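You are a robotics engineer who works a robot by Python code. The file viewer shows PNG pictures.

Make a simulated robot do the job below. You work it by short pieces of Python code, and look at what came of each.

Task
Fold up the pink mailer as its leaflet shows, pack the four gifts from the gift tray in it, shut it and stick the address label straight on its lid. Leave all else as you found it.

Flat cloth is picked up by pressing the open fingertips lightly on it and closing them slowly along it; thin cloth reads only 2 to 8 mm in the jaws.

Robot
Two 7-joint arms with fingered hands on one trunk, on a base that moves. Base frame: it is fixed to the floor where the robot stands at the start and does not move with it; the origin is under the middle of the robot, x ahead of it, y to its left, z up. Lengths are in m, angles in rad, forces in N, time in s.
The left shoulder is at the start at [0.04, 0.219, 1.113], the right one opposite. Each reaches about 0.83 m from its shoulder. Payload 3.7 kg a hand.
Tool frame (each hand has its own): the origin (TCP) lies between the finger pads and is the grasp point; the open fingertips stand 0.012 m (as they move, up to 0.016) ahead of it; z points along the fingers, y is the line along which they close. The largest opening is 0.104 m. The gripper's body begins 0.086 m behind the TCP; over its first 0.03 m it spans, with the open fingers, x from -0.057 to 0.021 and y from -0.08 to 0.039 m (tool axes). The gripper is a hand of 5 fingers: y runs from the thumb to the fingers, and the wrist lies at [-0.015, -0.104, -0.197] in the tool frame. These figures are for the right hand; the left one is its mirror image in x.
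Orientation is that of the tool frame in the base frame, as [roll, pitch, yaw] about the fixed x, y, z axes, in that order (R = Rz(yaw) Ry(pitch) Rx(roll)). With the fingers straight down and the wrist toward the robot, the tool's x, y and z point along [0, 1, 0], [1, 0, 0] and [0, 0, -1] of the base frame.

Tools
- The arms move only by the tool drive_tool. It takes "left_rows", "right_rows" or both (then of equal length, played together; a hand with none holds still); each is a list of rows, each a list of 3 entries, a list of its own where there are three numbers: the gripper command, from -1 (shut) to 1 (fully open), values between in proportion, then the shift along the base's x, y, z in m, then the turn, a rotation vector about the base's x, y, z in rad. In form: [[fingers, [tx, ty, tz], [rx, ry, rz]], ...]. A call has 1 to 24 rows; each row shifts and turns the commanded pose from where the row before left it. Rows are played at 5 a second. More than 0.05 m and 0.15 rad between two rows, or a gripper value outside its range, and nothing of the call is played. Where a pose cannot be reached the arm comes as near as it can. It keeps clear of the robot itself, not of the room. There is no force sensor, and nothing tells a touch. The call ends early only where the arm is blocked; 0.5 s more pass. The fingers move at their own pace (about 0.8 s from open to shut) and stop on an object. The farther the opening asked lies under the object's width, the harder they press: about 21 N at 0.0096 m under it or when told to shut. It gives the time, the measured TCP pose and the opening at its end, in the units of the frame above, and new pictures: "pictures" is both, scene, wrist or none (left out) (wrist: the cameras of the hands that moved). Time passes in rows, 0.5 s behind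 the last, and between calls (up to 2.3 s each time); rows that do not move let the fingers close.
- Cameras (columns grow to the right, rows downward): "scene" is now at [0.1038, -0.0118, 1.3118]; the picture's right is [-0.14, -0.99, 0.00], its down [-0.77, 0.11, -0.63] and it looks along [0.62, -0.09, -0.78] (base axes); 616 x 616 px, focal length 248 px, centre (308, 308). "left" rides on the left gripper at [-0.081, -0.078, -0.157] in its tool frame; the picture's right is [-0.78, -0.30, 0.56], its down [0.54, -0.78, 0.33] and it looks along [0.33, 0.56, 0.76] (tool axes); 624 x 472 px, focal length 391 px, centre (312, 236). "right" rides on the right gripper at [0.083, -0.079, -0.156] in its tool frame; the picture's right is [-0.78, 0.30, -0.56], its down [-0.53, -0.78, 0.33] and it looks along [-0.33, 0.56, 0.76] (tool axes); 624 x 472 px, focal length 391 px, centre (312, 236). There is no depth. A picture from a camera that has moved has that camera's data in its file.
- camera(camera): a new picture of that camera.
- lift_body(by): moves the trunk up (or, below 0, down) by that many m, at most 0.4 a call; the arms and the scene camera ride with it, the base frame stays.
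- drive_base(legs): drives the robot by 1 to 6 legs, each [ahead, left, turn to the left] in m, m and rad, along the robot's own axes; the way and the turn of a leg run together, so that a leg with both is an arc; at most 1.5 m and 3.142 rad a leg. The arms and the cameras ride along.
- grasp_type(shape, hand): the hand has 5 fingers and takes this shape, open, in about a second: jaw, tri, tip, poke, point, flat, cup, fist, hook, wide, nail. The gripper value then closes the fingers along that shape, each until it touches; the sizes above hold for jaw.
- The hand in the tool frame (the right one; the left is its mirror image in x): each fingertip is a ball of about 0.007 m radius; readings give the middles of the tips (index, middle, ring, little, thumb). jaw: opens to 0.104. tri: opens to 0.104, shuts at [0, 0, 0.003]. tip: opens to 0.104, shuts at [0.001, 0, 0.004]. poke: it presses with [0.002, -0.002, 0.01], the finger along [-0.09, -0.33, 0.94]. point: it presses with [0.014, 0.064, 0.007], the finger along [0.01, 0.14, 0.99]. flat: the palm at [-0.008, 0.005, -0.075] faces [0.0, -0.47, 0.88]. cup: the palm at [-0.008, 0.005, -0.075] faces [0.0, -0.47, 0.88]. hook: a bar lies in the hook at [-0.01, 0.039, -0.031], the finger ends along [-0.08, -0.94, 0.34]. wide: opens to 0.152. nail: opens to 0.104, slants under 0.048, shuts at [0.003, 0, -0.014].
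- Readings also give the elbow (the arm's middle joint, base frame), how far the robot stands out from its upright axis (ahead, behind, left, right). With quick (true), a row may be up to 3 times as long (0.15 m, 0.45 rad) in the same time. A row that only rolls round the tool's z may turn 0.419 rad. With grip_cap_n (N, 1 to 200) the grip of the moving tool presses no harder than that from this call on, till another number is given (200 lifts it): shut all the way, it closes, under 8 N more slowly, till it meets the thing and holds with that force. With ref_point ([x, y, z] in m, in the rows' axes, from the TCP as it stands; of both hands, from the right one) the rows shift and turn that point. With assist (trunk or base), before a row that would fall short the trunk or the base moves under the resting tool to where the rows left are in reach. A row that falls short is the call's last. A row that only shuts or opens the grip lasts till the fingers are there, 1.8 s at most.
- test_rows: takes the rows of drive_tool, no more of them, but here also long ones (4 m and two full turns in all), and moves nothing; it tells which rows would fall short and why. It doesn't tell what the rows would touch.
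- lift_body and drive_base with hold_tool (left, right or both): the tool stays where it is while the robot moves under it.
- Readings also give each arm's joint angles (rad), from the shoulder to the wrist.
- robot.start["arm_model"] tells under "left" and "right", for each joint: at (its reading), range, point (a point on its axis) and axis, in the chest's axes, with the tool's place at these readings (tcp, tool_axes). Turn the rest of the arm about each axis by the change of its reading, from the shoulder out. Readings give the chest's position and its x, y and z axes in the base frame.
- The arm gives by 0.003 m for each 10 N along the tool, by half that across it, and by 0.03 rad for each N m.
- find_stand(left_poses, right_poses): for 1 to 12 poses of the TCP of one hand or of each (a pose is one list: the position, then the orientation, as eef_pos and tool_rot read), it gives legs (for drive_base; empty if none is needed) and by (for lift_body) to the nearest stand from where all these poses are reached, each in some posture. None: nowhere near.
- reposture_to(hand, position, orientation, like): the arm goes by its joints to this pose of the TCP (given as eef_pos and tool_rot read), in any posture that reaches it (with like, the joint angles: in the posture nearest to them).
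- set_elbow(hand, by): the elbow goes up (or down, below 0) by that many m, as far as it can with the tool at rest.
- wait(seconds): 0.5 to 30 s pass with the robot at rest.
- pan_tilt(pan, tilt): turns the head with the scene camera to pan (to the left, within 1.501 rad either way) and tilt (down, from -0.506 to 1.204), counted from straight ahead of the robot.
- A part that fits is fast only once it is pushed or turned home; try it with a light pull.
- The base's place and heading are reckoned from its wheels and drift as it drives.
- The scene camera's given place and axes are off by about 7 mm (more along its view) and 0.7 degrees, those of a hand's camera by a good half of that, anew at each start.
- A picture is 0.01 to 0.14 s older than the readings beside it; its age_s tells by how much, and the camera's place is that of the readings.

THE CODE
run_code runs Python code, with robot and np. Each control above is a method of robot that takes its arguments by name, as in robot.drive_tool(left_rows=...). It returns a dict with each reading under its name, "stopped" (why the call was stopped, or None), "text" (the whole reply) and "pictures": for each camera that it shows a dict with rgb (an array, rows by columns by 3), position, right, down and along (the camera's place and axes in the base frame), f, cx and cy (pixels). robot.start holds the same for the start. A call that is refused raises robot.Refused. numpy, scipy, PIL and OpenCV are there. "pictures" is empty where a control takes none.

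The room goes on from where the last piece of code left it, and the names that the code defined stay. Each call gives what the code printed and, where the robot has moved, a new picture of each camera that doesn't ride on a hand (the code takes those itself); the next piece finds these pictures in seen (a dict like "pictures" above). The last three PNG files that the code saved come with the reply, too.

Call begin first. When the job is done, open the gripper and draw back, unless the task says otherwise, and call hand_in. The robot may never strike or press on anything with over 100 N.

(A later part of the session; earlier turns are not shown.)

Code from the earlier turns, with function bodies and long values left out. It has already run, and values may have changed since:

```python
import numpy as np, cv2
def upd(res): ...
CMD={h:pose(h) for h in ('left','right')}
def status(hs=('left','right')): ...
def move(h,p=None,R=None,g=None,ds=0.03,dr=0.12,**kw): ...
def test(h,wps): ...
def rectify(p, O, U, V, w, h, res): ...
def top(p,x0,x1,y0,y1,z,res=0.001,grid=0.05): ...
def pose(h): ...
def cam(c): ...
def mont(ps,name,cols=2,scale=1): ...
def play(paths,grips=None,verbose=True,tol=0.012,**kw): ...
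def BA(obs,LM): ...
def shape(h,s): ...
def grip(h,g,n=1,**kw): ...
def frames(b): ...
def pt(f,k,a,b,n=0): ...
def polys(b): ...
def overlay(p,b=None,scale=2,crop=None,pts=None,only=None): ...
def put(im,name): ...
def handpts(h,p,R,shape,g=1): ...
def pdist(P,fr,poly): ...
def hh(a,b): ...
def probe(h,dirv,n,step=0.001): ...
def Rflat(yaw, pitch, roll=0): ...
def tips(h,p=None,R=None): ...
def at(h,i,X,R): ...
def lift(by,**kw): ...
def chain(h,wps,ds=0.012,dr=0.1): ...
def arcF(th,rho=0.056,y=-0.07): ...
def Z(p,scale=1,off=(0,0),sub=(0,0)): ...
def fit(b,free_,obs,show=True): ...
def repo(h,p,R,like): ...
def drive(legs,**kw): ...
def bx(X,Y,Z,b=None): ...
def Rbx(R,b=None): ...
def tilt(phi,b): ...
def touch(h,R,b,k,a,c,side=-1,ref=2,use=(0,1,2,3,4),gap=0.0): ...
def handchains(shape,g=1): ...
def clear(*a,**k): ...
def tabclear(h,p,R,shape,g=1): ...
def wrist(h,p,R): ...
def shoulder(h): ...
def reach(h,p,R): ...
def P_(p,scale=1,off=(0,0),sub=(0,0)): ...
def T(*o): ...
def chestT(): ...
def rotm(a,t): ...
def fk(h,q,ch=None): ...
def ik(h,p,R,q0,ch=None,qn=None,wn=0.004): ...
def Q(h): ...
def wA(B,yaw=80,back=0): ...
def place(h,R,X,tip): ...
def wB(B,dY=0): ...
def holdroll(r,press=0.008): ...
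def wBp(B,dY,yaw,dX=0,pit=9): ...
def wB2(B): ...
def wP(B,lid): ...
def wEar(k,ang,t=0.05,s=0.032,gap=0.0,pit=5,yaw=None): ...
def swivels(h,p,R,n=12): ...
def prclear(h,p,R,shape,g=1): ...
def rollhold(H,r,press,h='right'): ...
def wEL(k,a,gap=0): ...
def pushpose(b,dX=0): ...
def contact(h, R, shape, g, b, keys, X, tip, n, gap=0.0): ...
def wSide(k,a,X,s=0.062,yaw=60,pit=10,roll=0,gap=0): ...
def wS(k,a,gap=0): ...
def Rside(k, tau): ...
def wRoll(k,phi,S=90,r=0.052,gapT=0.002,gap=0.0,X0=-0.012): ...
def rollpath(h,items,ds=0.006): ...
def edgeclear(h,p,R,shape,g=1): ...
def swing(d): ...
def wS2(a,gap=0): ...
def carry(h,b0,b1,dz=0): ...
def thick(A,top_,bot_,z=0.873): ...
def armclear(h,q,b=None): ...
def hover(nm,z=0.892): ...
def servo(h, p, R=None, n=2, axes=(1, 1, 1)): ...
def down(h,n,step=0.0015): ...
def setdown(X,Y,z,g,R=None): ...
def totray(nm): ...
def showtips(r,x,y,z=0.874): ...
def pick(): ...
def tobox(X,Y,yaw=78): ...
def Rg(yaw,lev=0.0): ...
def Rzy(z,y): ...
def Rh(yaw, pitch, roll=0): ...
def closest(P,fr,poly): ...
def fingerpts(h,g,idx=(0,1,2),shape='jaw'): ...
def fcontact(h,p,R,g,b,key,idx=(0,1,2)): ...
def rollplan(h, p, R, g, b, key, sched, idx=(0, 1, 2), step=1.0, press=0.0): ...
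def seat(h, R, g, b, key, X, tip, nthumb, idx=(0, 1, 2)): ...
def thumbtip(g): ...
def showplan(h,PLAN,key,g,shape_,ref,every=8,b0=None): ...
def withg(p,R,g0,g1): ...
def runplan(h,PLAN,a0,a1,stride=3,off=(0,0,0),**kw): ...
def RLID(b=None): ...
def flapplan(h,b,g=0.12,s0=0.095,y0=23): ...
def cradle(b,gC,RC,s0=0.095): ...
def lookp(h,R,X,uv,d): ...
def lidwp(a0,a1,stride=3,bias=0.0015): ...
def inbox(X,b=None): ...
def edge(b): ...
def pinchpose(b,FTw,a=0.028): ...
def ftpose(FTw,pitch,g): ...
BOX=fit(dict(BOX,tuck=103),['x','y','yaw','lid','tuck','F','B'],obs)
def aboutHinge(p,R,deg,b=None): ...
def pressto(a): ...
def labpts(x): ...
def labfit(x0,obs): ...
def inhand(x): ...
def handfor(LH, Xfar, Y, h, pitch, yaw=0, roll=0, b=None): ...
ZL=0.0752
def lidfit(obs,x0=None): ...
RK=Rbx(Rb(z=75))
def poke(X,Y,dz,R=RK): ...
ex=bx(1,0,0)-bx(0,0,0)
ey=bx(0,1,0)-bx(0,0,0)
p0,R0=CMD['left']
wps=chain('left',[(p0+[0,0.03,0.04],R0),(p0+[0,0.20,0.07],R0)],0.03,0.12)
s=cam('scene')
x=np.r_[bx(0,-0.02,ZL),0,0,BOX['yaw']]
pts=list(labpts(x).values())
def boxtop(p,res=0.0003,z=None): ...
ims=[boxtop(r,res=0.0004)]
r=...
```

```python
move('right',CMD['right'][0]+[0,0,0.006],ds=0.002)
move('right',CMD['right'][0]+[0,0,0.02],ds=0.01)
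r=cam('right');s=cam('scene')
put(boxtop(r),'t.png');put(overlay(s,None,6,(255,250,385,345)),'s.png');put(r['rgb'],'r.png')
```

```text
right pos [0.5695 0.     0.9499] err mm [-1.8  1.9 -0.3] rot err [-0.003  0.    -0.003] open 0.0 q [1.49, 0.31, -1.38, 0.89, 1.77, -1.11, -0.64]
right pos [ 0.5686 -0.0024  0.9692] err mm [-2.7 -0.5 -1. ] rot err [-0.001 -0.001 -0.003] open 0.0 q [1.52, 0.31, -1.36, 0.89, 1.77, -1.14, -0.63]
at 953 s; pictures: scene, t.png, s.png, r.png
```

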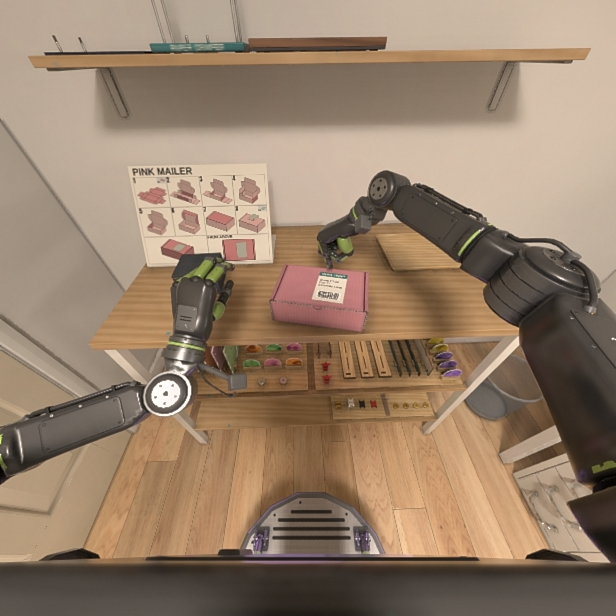

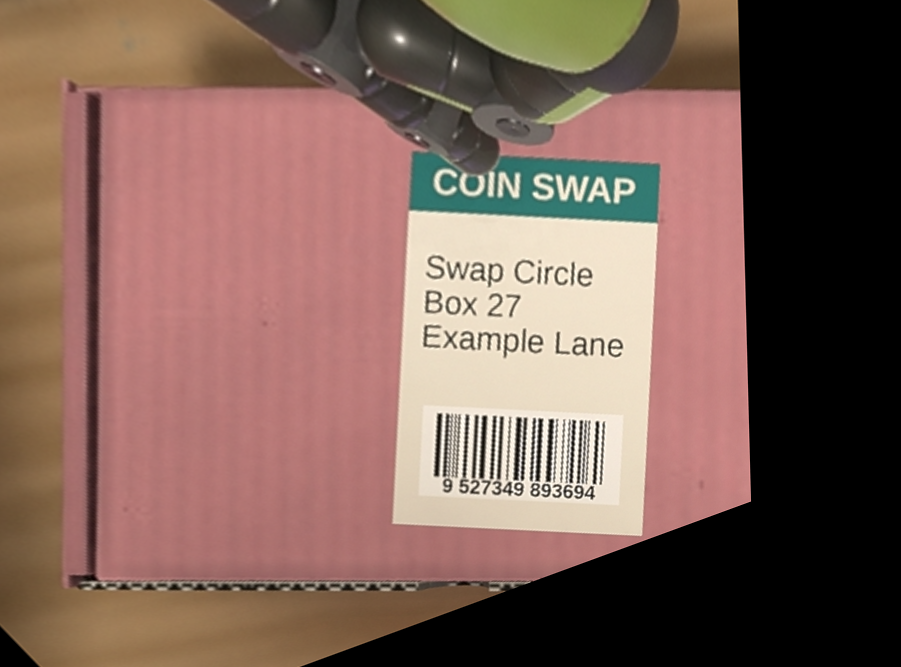

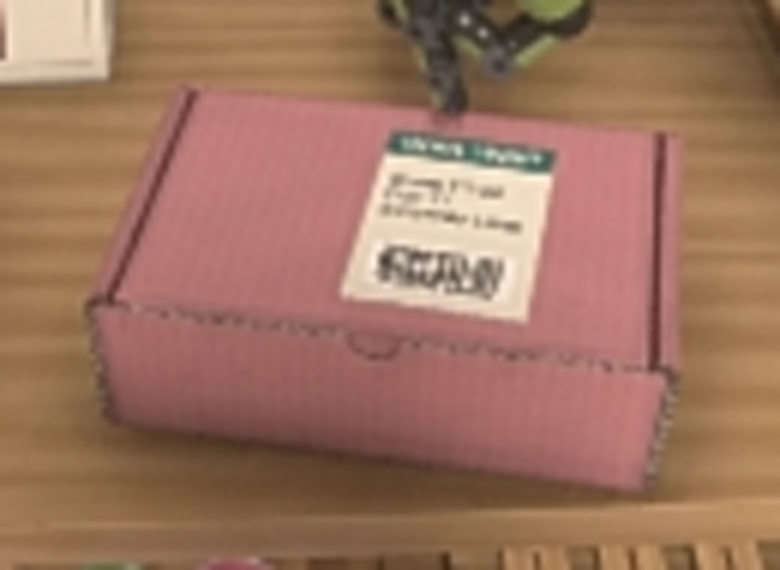

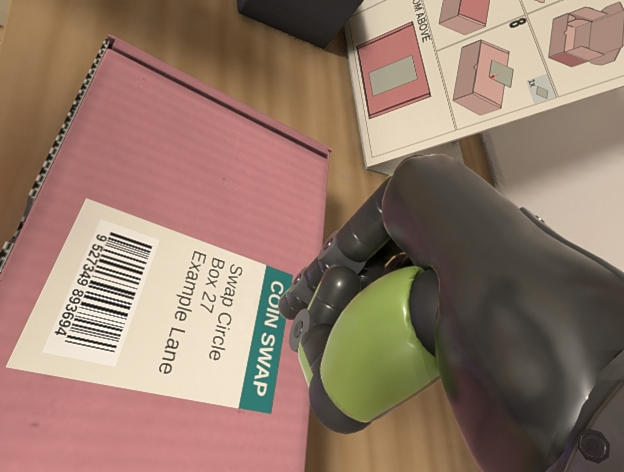

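```python
print(poke(0,-0.021,0),RK.as_rotvec(),CMD['right'][1].as_rotvec())
move('right',poke(0,-0.021,0.015),ds=0.015)
move('right',poke(0,-0.021,0.004),ds=0.005)
for i in range(5):
    move('right',CMD['right'][0]-[0,0,0.002],ds=0.002)
r=cam('right');s=cam('scene')
put(overlay(s,None,6,(255,250,385,345)),'s.png');put(r['rgb'],'r.png')
```

```text
[ 0.52267329 -0.00452354  0.9496    ] [0.67594966 3.06801181 0.        ] [0.67594966 3.06801181 0.        ]
right pos [ 0.5195 -0.0039  0.9639] err mm [-3.1  0.6 -0.7] rot err [-0.001 -0.001 -0.003] open 0.0 q [1.52, 0.48, -1.45, 1.25, 1.75, -1.05, -0.43]
right pos [ 0.5209 -0.0039  0.9537] err mm [-1.7  0.6  0.1] rot err [-0.003  0.    -0.003] open 0.0 q [1.5, 0.48, -1.45, 1.24, 1.74, -1.04, -0.44]
right pos [ 0.5213 -0.0041  0.9515] err mm [-1.4  0.4 -0.1] rot err [-0.001 -0.001 -0.003] open 0.0 q [1.5, 0.48, -1.45, 1.24, 1.74, -1.03, -0.44]
right pos [ 0.5207 -0.0044  0.9496] err mm [-2.   0.2  0. ] rot err [-0.001 -0.001 -0.003] open 0.0 q [1.49, 0.48, -1.45, 1.24, 1.74, -1.03, -0.44]
right pos [ 0.521  -0.0045  0.9479] err mm [-1.7  0.   0.3] rot err [-0.001 -0.001 -0.003] open 0.0 q [1.49, 0.48, -1.45, 1.25, 1.73, -1.03, -0.44]
right pos [ 0.5205 -0.0057  0.947 ] err mm [-2.2 -1.1  1.4] rot err [-0.001 -0.001 -0.003] open 0.0 q [1.49, 0.48, -1.45, 1.24, 1.73, -1.03, -0.44]
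right pos [ 0.5197 -0.0043  0.9443] err mm [-3.   0.2  0.7] rot err [-0.001 -0.001 -0.003] open 0.0 q [1.48, 0.48, -1.45, 1.24, 1.73, -1.02, -0.44]
at 958 s; pictures: scene, s.png, r.png
```

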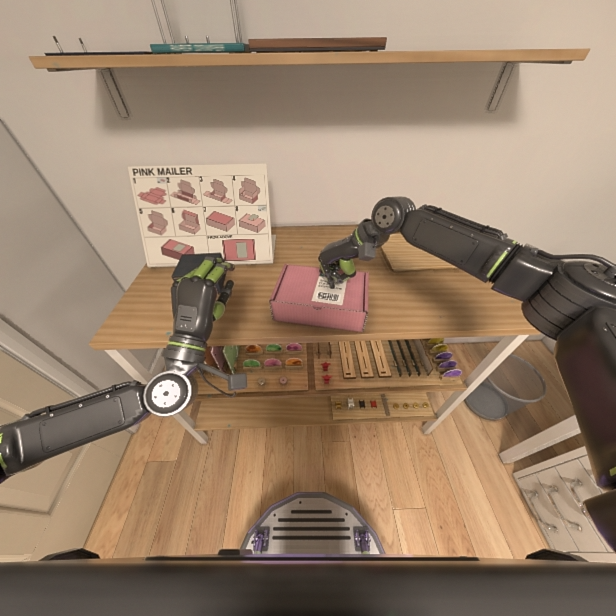

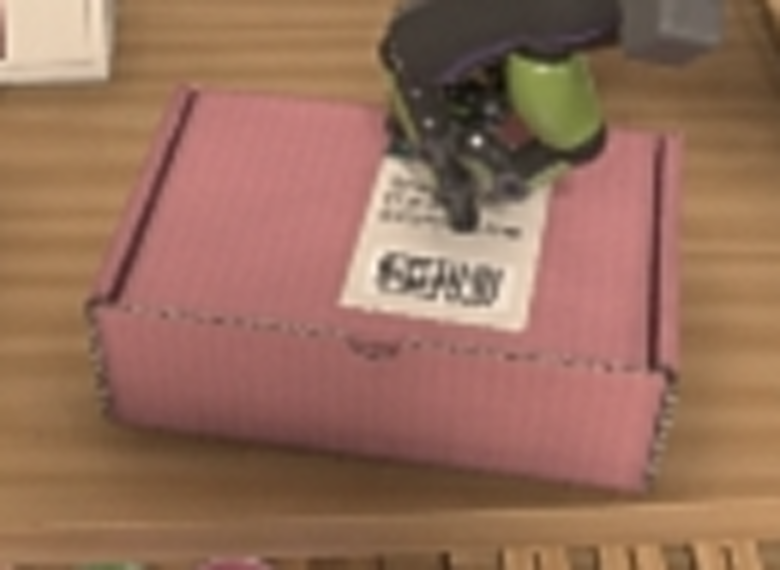

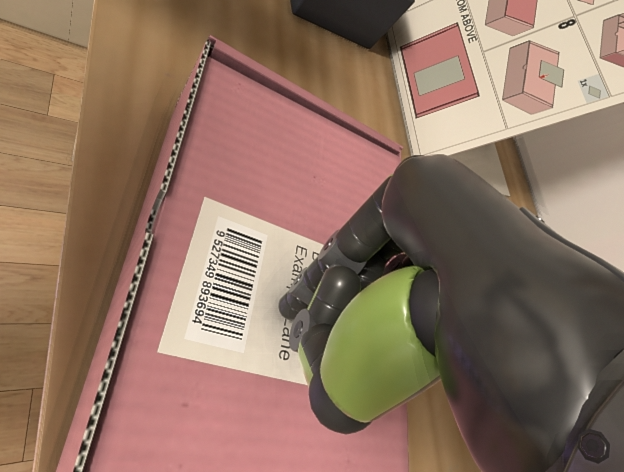

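```python
for i in range(2):
    move('right',CMD['right'][0]-[0,0,0.0015],ds=0.002)
upd(robot.wait(seconds=1.0));status()
r=cam('right');s=cam('scene')
put(overlay(s,None,6,(255,250,385,345)),'s.png');put(r['rgb'],'r.png')
```

```text
right pos [ 0.5214 -0.0035  0.9438] err mm [-1.3  1.1  1.7] rot err [ 0.003 -0.    -0.004] open 0.0 q [1.48, 0.48, -1.45, 1.24, 1.73, -1.02, -0.44]
right pos [ 0.5213 -0.0038  0.9435] err mm [-1.4  0.7  2.9] rot err [ 0.002 -0.002 -0.004] open 0.0 q [1.48, 0.48, -1.45, 1.24, 1.73, -1.02, -0.44]
left pos [0.4192 0.2148 1.0548] err mm [ 0.3 -0.2 -0.3] rot err [ 0.001  0.005 -0.003] open 0.0218 q [0.59, 1.01, -1.13, 2.27, 1.93, 1.04, -1.23]
right pos [ 0.5213 -0.0038  0.9438] err mm [-1.4  0.7  3.2] rot err [ 0.003 -0.    -0.004] open 0.0 q [1.48, 0.48, -1.44, 1.24, 1.73, -1.02, -0.44]
at 960 s; pictures: scene, s.png, r.png
```

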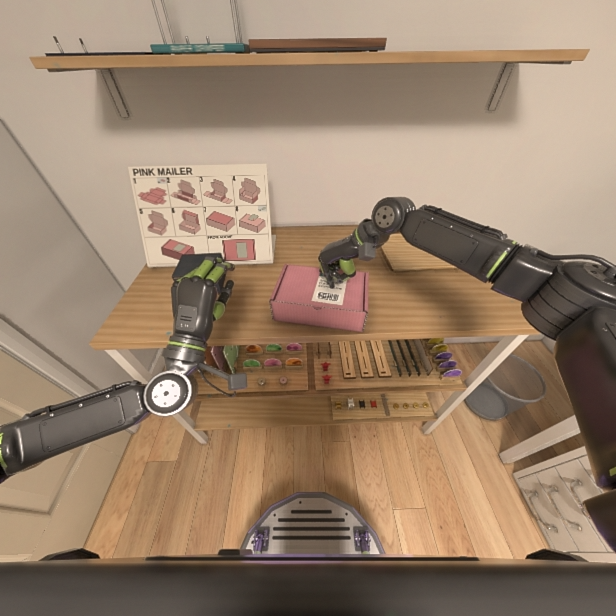

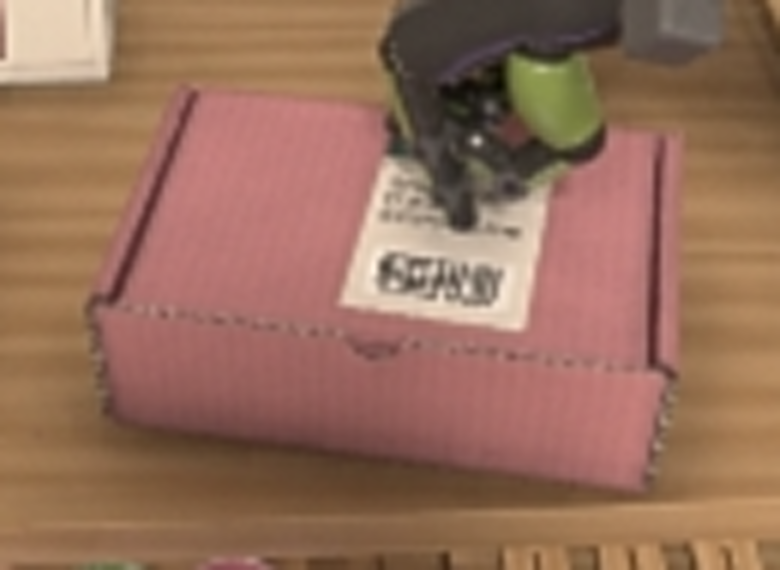

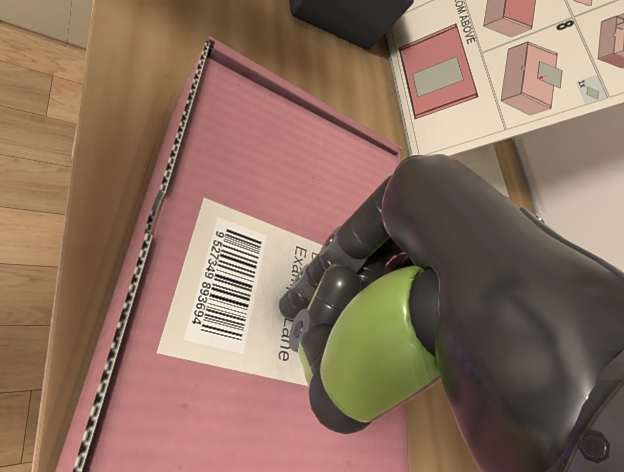

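```python
def pk(X,Y,z):
    p=poke(X,Y,0);p[2]=z;return p
move('right',pk(0,-0.021,0.958),ds=0.004,verbose=False)
for X,Y in [(0.04,0.003),(0.04,-0.047),(-0.04,-0.044),(-0.04,-0.02),(-0.04,0.006)]:
    zb=0.9437+0.06*X
    move('right',pk(X+0.002,Y,0.958),ds=0.015,verbose=False)
    move('right',pk(X+0.002,Y,zb-0.0025),ds=0.003,verbose=False)
    upd(robot.wait(seconds=0.5))
    print(X,Y,np.round(pose('right')[0],4),'err',np.round((pose('right')[0]-CMD['right'][0])*1000,1), np.round(inbox(tips('right')[0]),4))
    move('right',pk(X+0.002,Y,0.958),ds=0.004,verbose=False)
move('right',pk(0.03,-0.02,1.0),ds=0.02)
r=cam('right');s=cam('scene')
put(boxtop(r),'t.png');put(overlay(s,None,6,(255,250,385,345)),'s.png');put(r['rgb'],'r.png')
```

```text
0.04 0.003 [0.567  0.012  0.9456] err [-1.2  0.1  2. ] [ 0.0376 -0.0024  0.0805]
0.04 -0.047 [ 0.559  -0.0363  0.9467] err [-0.6  1.   3.1] [ 0.0382 -0.0512  0.0814]
-0.04 -0.044 [ 0.4805 -0.0207  0.9417] err [-0.8 -0.1  2.9] [-0.0413 -0.0493  0.0766]
-0.04 -0.02 [0.485  0.0037 0.9426] err [-0.4  0.7  3.8] [-0.0404 -0.0236  0.0764]
-0.04 0.006 [0.4881 0.0287 0.9424] err [-1.8  0.1  3.6] [-0.0424  0.0013  0.0765]
right pos [ 0.5496 -0.0087  0.9999] err mm [-2.8 -0.1 -0.1] rot err [ 0.001  0.001 -0.004] open 0.0 q [1.55, 0.39, -1.35, 1.04, 1.76, -1.18, -0.53]
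at 987 s; pictures: scene, t.png, s.png, r.png
```

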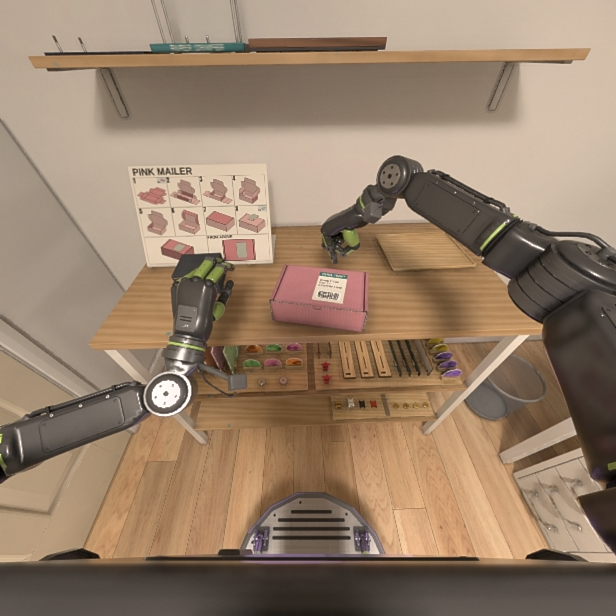

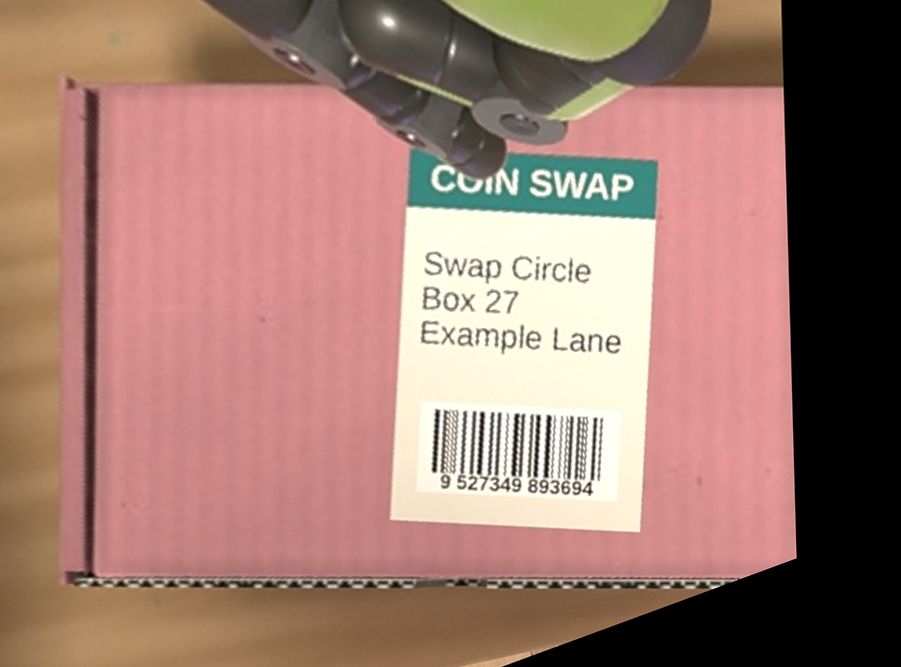

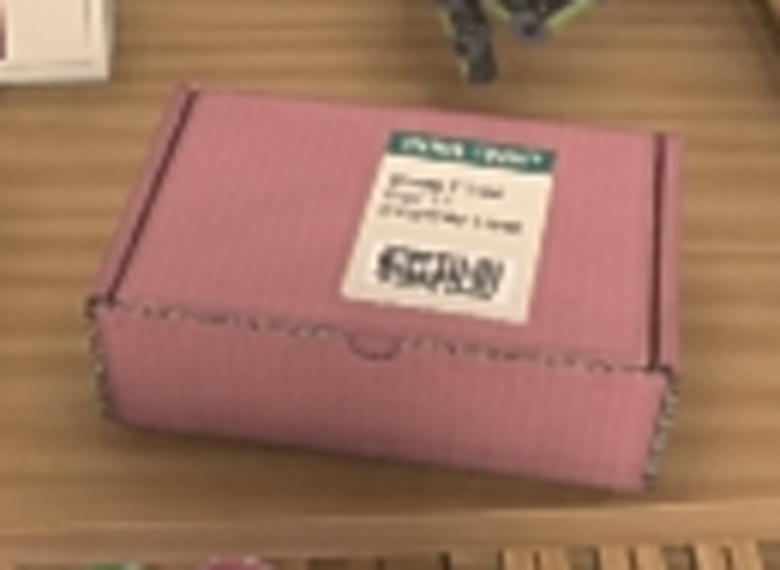

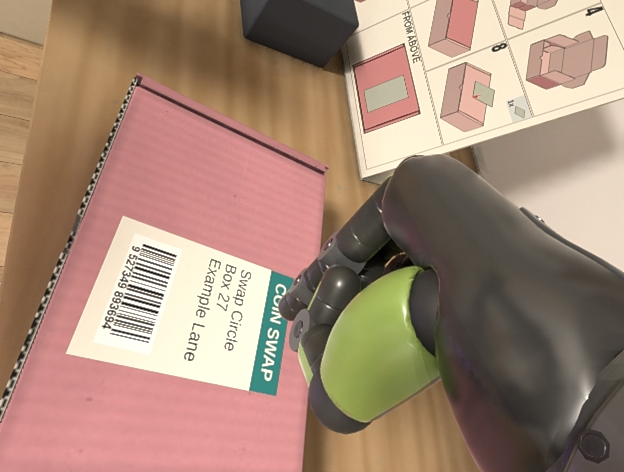

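```python
p0,R0=CMD['right']
wps=chain('right',[(p0+[-0.01,-0.02,0.05],R0),(np.array([0.47,-0.22,1.08]),R0)],0.03,0.12)
t=test('right',wps)['text'];print(t[:60])
if 'every row' in t: play({'right':wps})
shape('right','jaw');shape('left','jaw')
grip('left',1,n=2,grip_cap_n=200);grip('right',1,n=2,grip_cap_n=200)
upd(robot.wait(seconds=3));status()
s=cam('scene');r=cam('right');l=cam('left')
put(overlay(s,None,3,(80,150,540,370)),'s.png');mont([l,r],'m.png')
put(robot.start['pictures']['scene']['rgb'],'start.png')
```

```text
every row is in reach
right fingertips at the last pose, as now bent (base frame): [[0.6, -0.483, 1.077], [0.61, -0.488, 1.127], [0.624, -0.497, 1.135], [0.635, -0.503, 1.141], [0.595, -0.484, 1.121]]
every row is in reach
right fingertips at the last pose, as 
right pos [ 0.4667 -0.2208  1.0812] err mm [-3.3 -0.8  1.2] rot err [ 0.001 -0.    -0.004] open 0.0 q [1.63, 0.94, -1.25, 1.34, 1.94, -1.44, -0.68]
jaw 0.0978 [[0.0064, 0.0526, 0.0055], [-0.0106, 0.0548, 0.0052], [-0.0279, 0.0515, 0.0016], [-0.0431, 0.049, -0.0156], [0.0013, -0.0562, 0.0026]] [ 0.4667 -0.2208  1.0809]
jaw 0.0952 [[-0.0063, 0.0575, 0.0033], [0.0114, 0.0554, 0.0052], [0.027, 0.0492, 0.0028], [0.0443, 0.0505, -0.0153], [0.0, -0.0585, 0.0012]] [0.4206 0.2133 1.0537]
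grip 1 0.0961 [[-0.0063, 0.0575, 0.0033], [0.0107, 0.0582, 0.0043], [0.0275, 0.0598, -0.0002], [0.0428, 0.0566, -0.0187], [-0.0001, -0.0599, 0.0007]]
grip 1 0.0969 [[0.0065, 0.0552, 0.0036], [-0.0111, 0.0594, 0.0038], [-0.0282, 0.0592, -0.0003], [-0.043, 0.0567, -0.0191], [0.0011, -0.06, 0.0021]]
left pos [0.4204 0.214  1.0558] err mm [ 1.5 -1.1  0.7] rot err [ 0.002  0.003 -0.005] open 0.0961 q [0.58, 1.01, -1.13, 2.27, 1.92, 1.04, -1.23]
right pos [ 0.4667 -0.2207  1.0811] err mm [-3.3 -0.7  1.1] rot err [ 0.001 -0.    -0.004] open 0.0969 q [1.63, 0.94, -1.25, 1.34, 1.94, -1.44, -0.68]
at 997 s; pictures: scene, s.png, m.png, start.png
```

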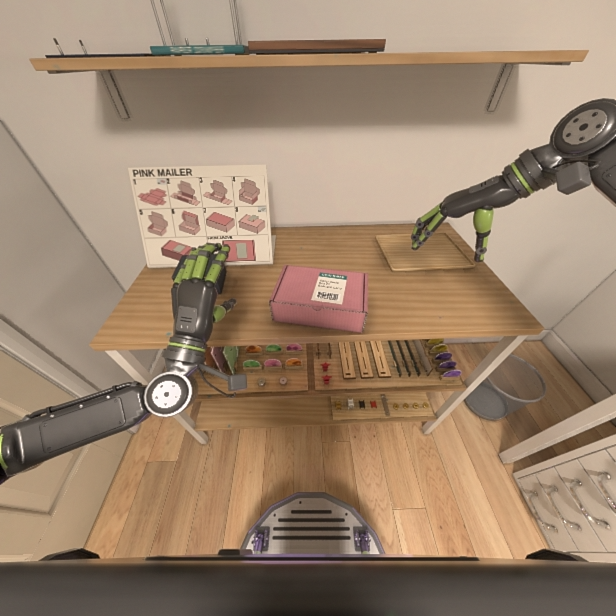

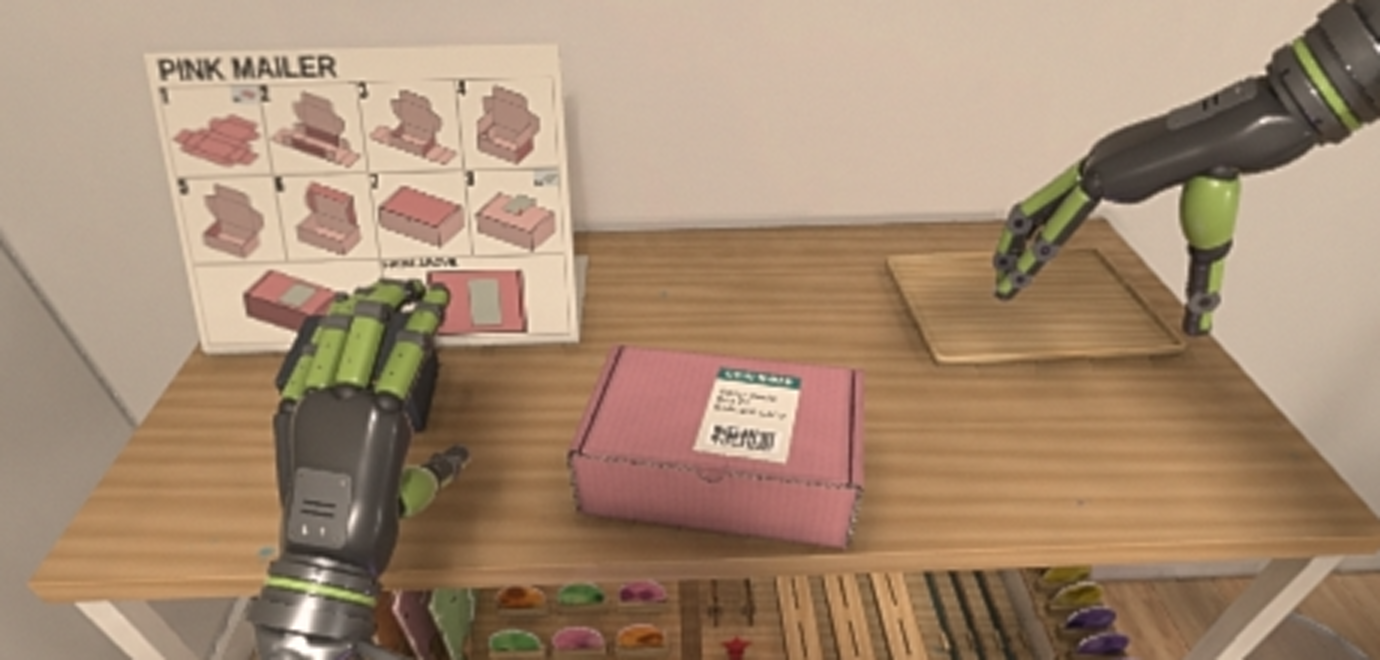

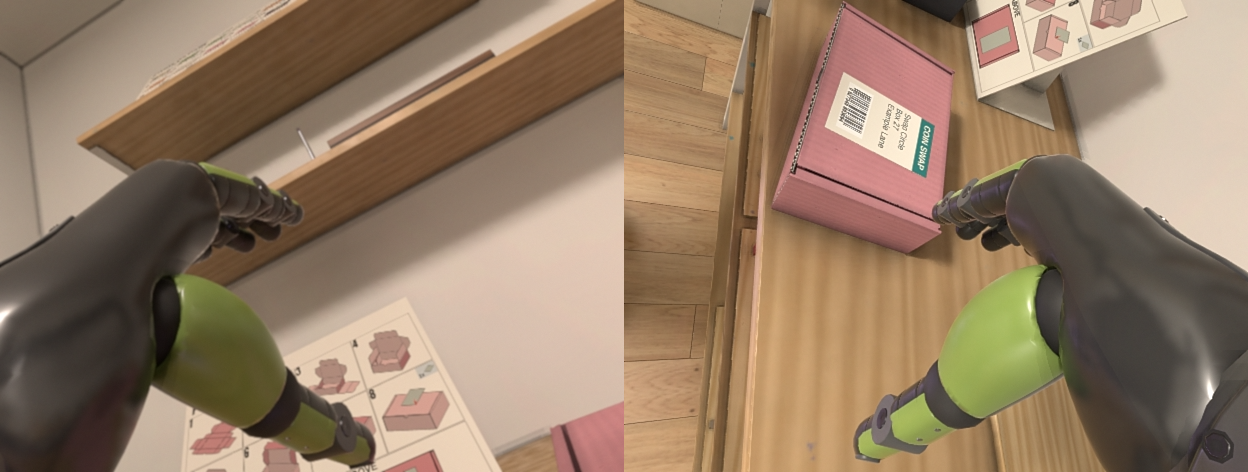

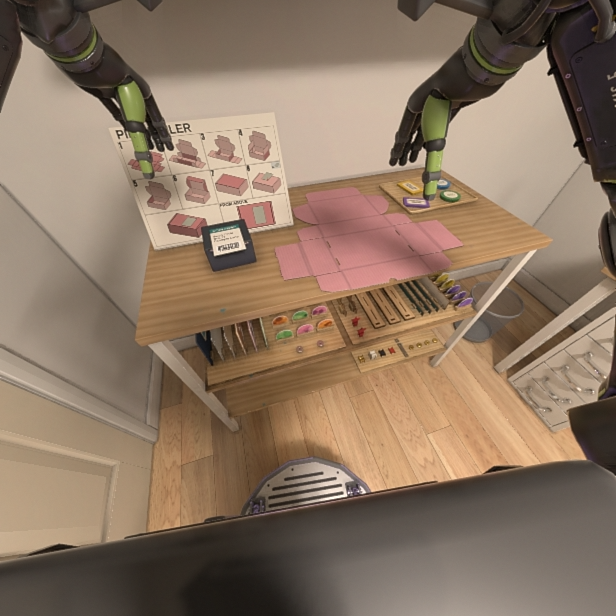

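Request:
hand_in()

```text
Handed in.
```

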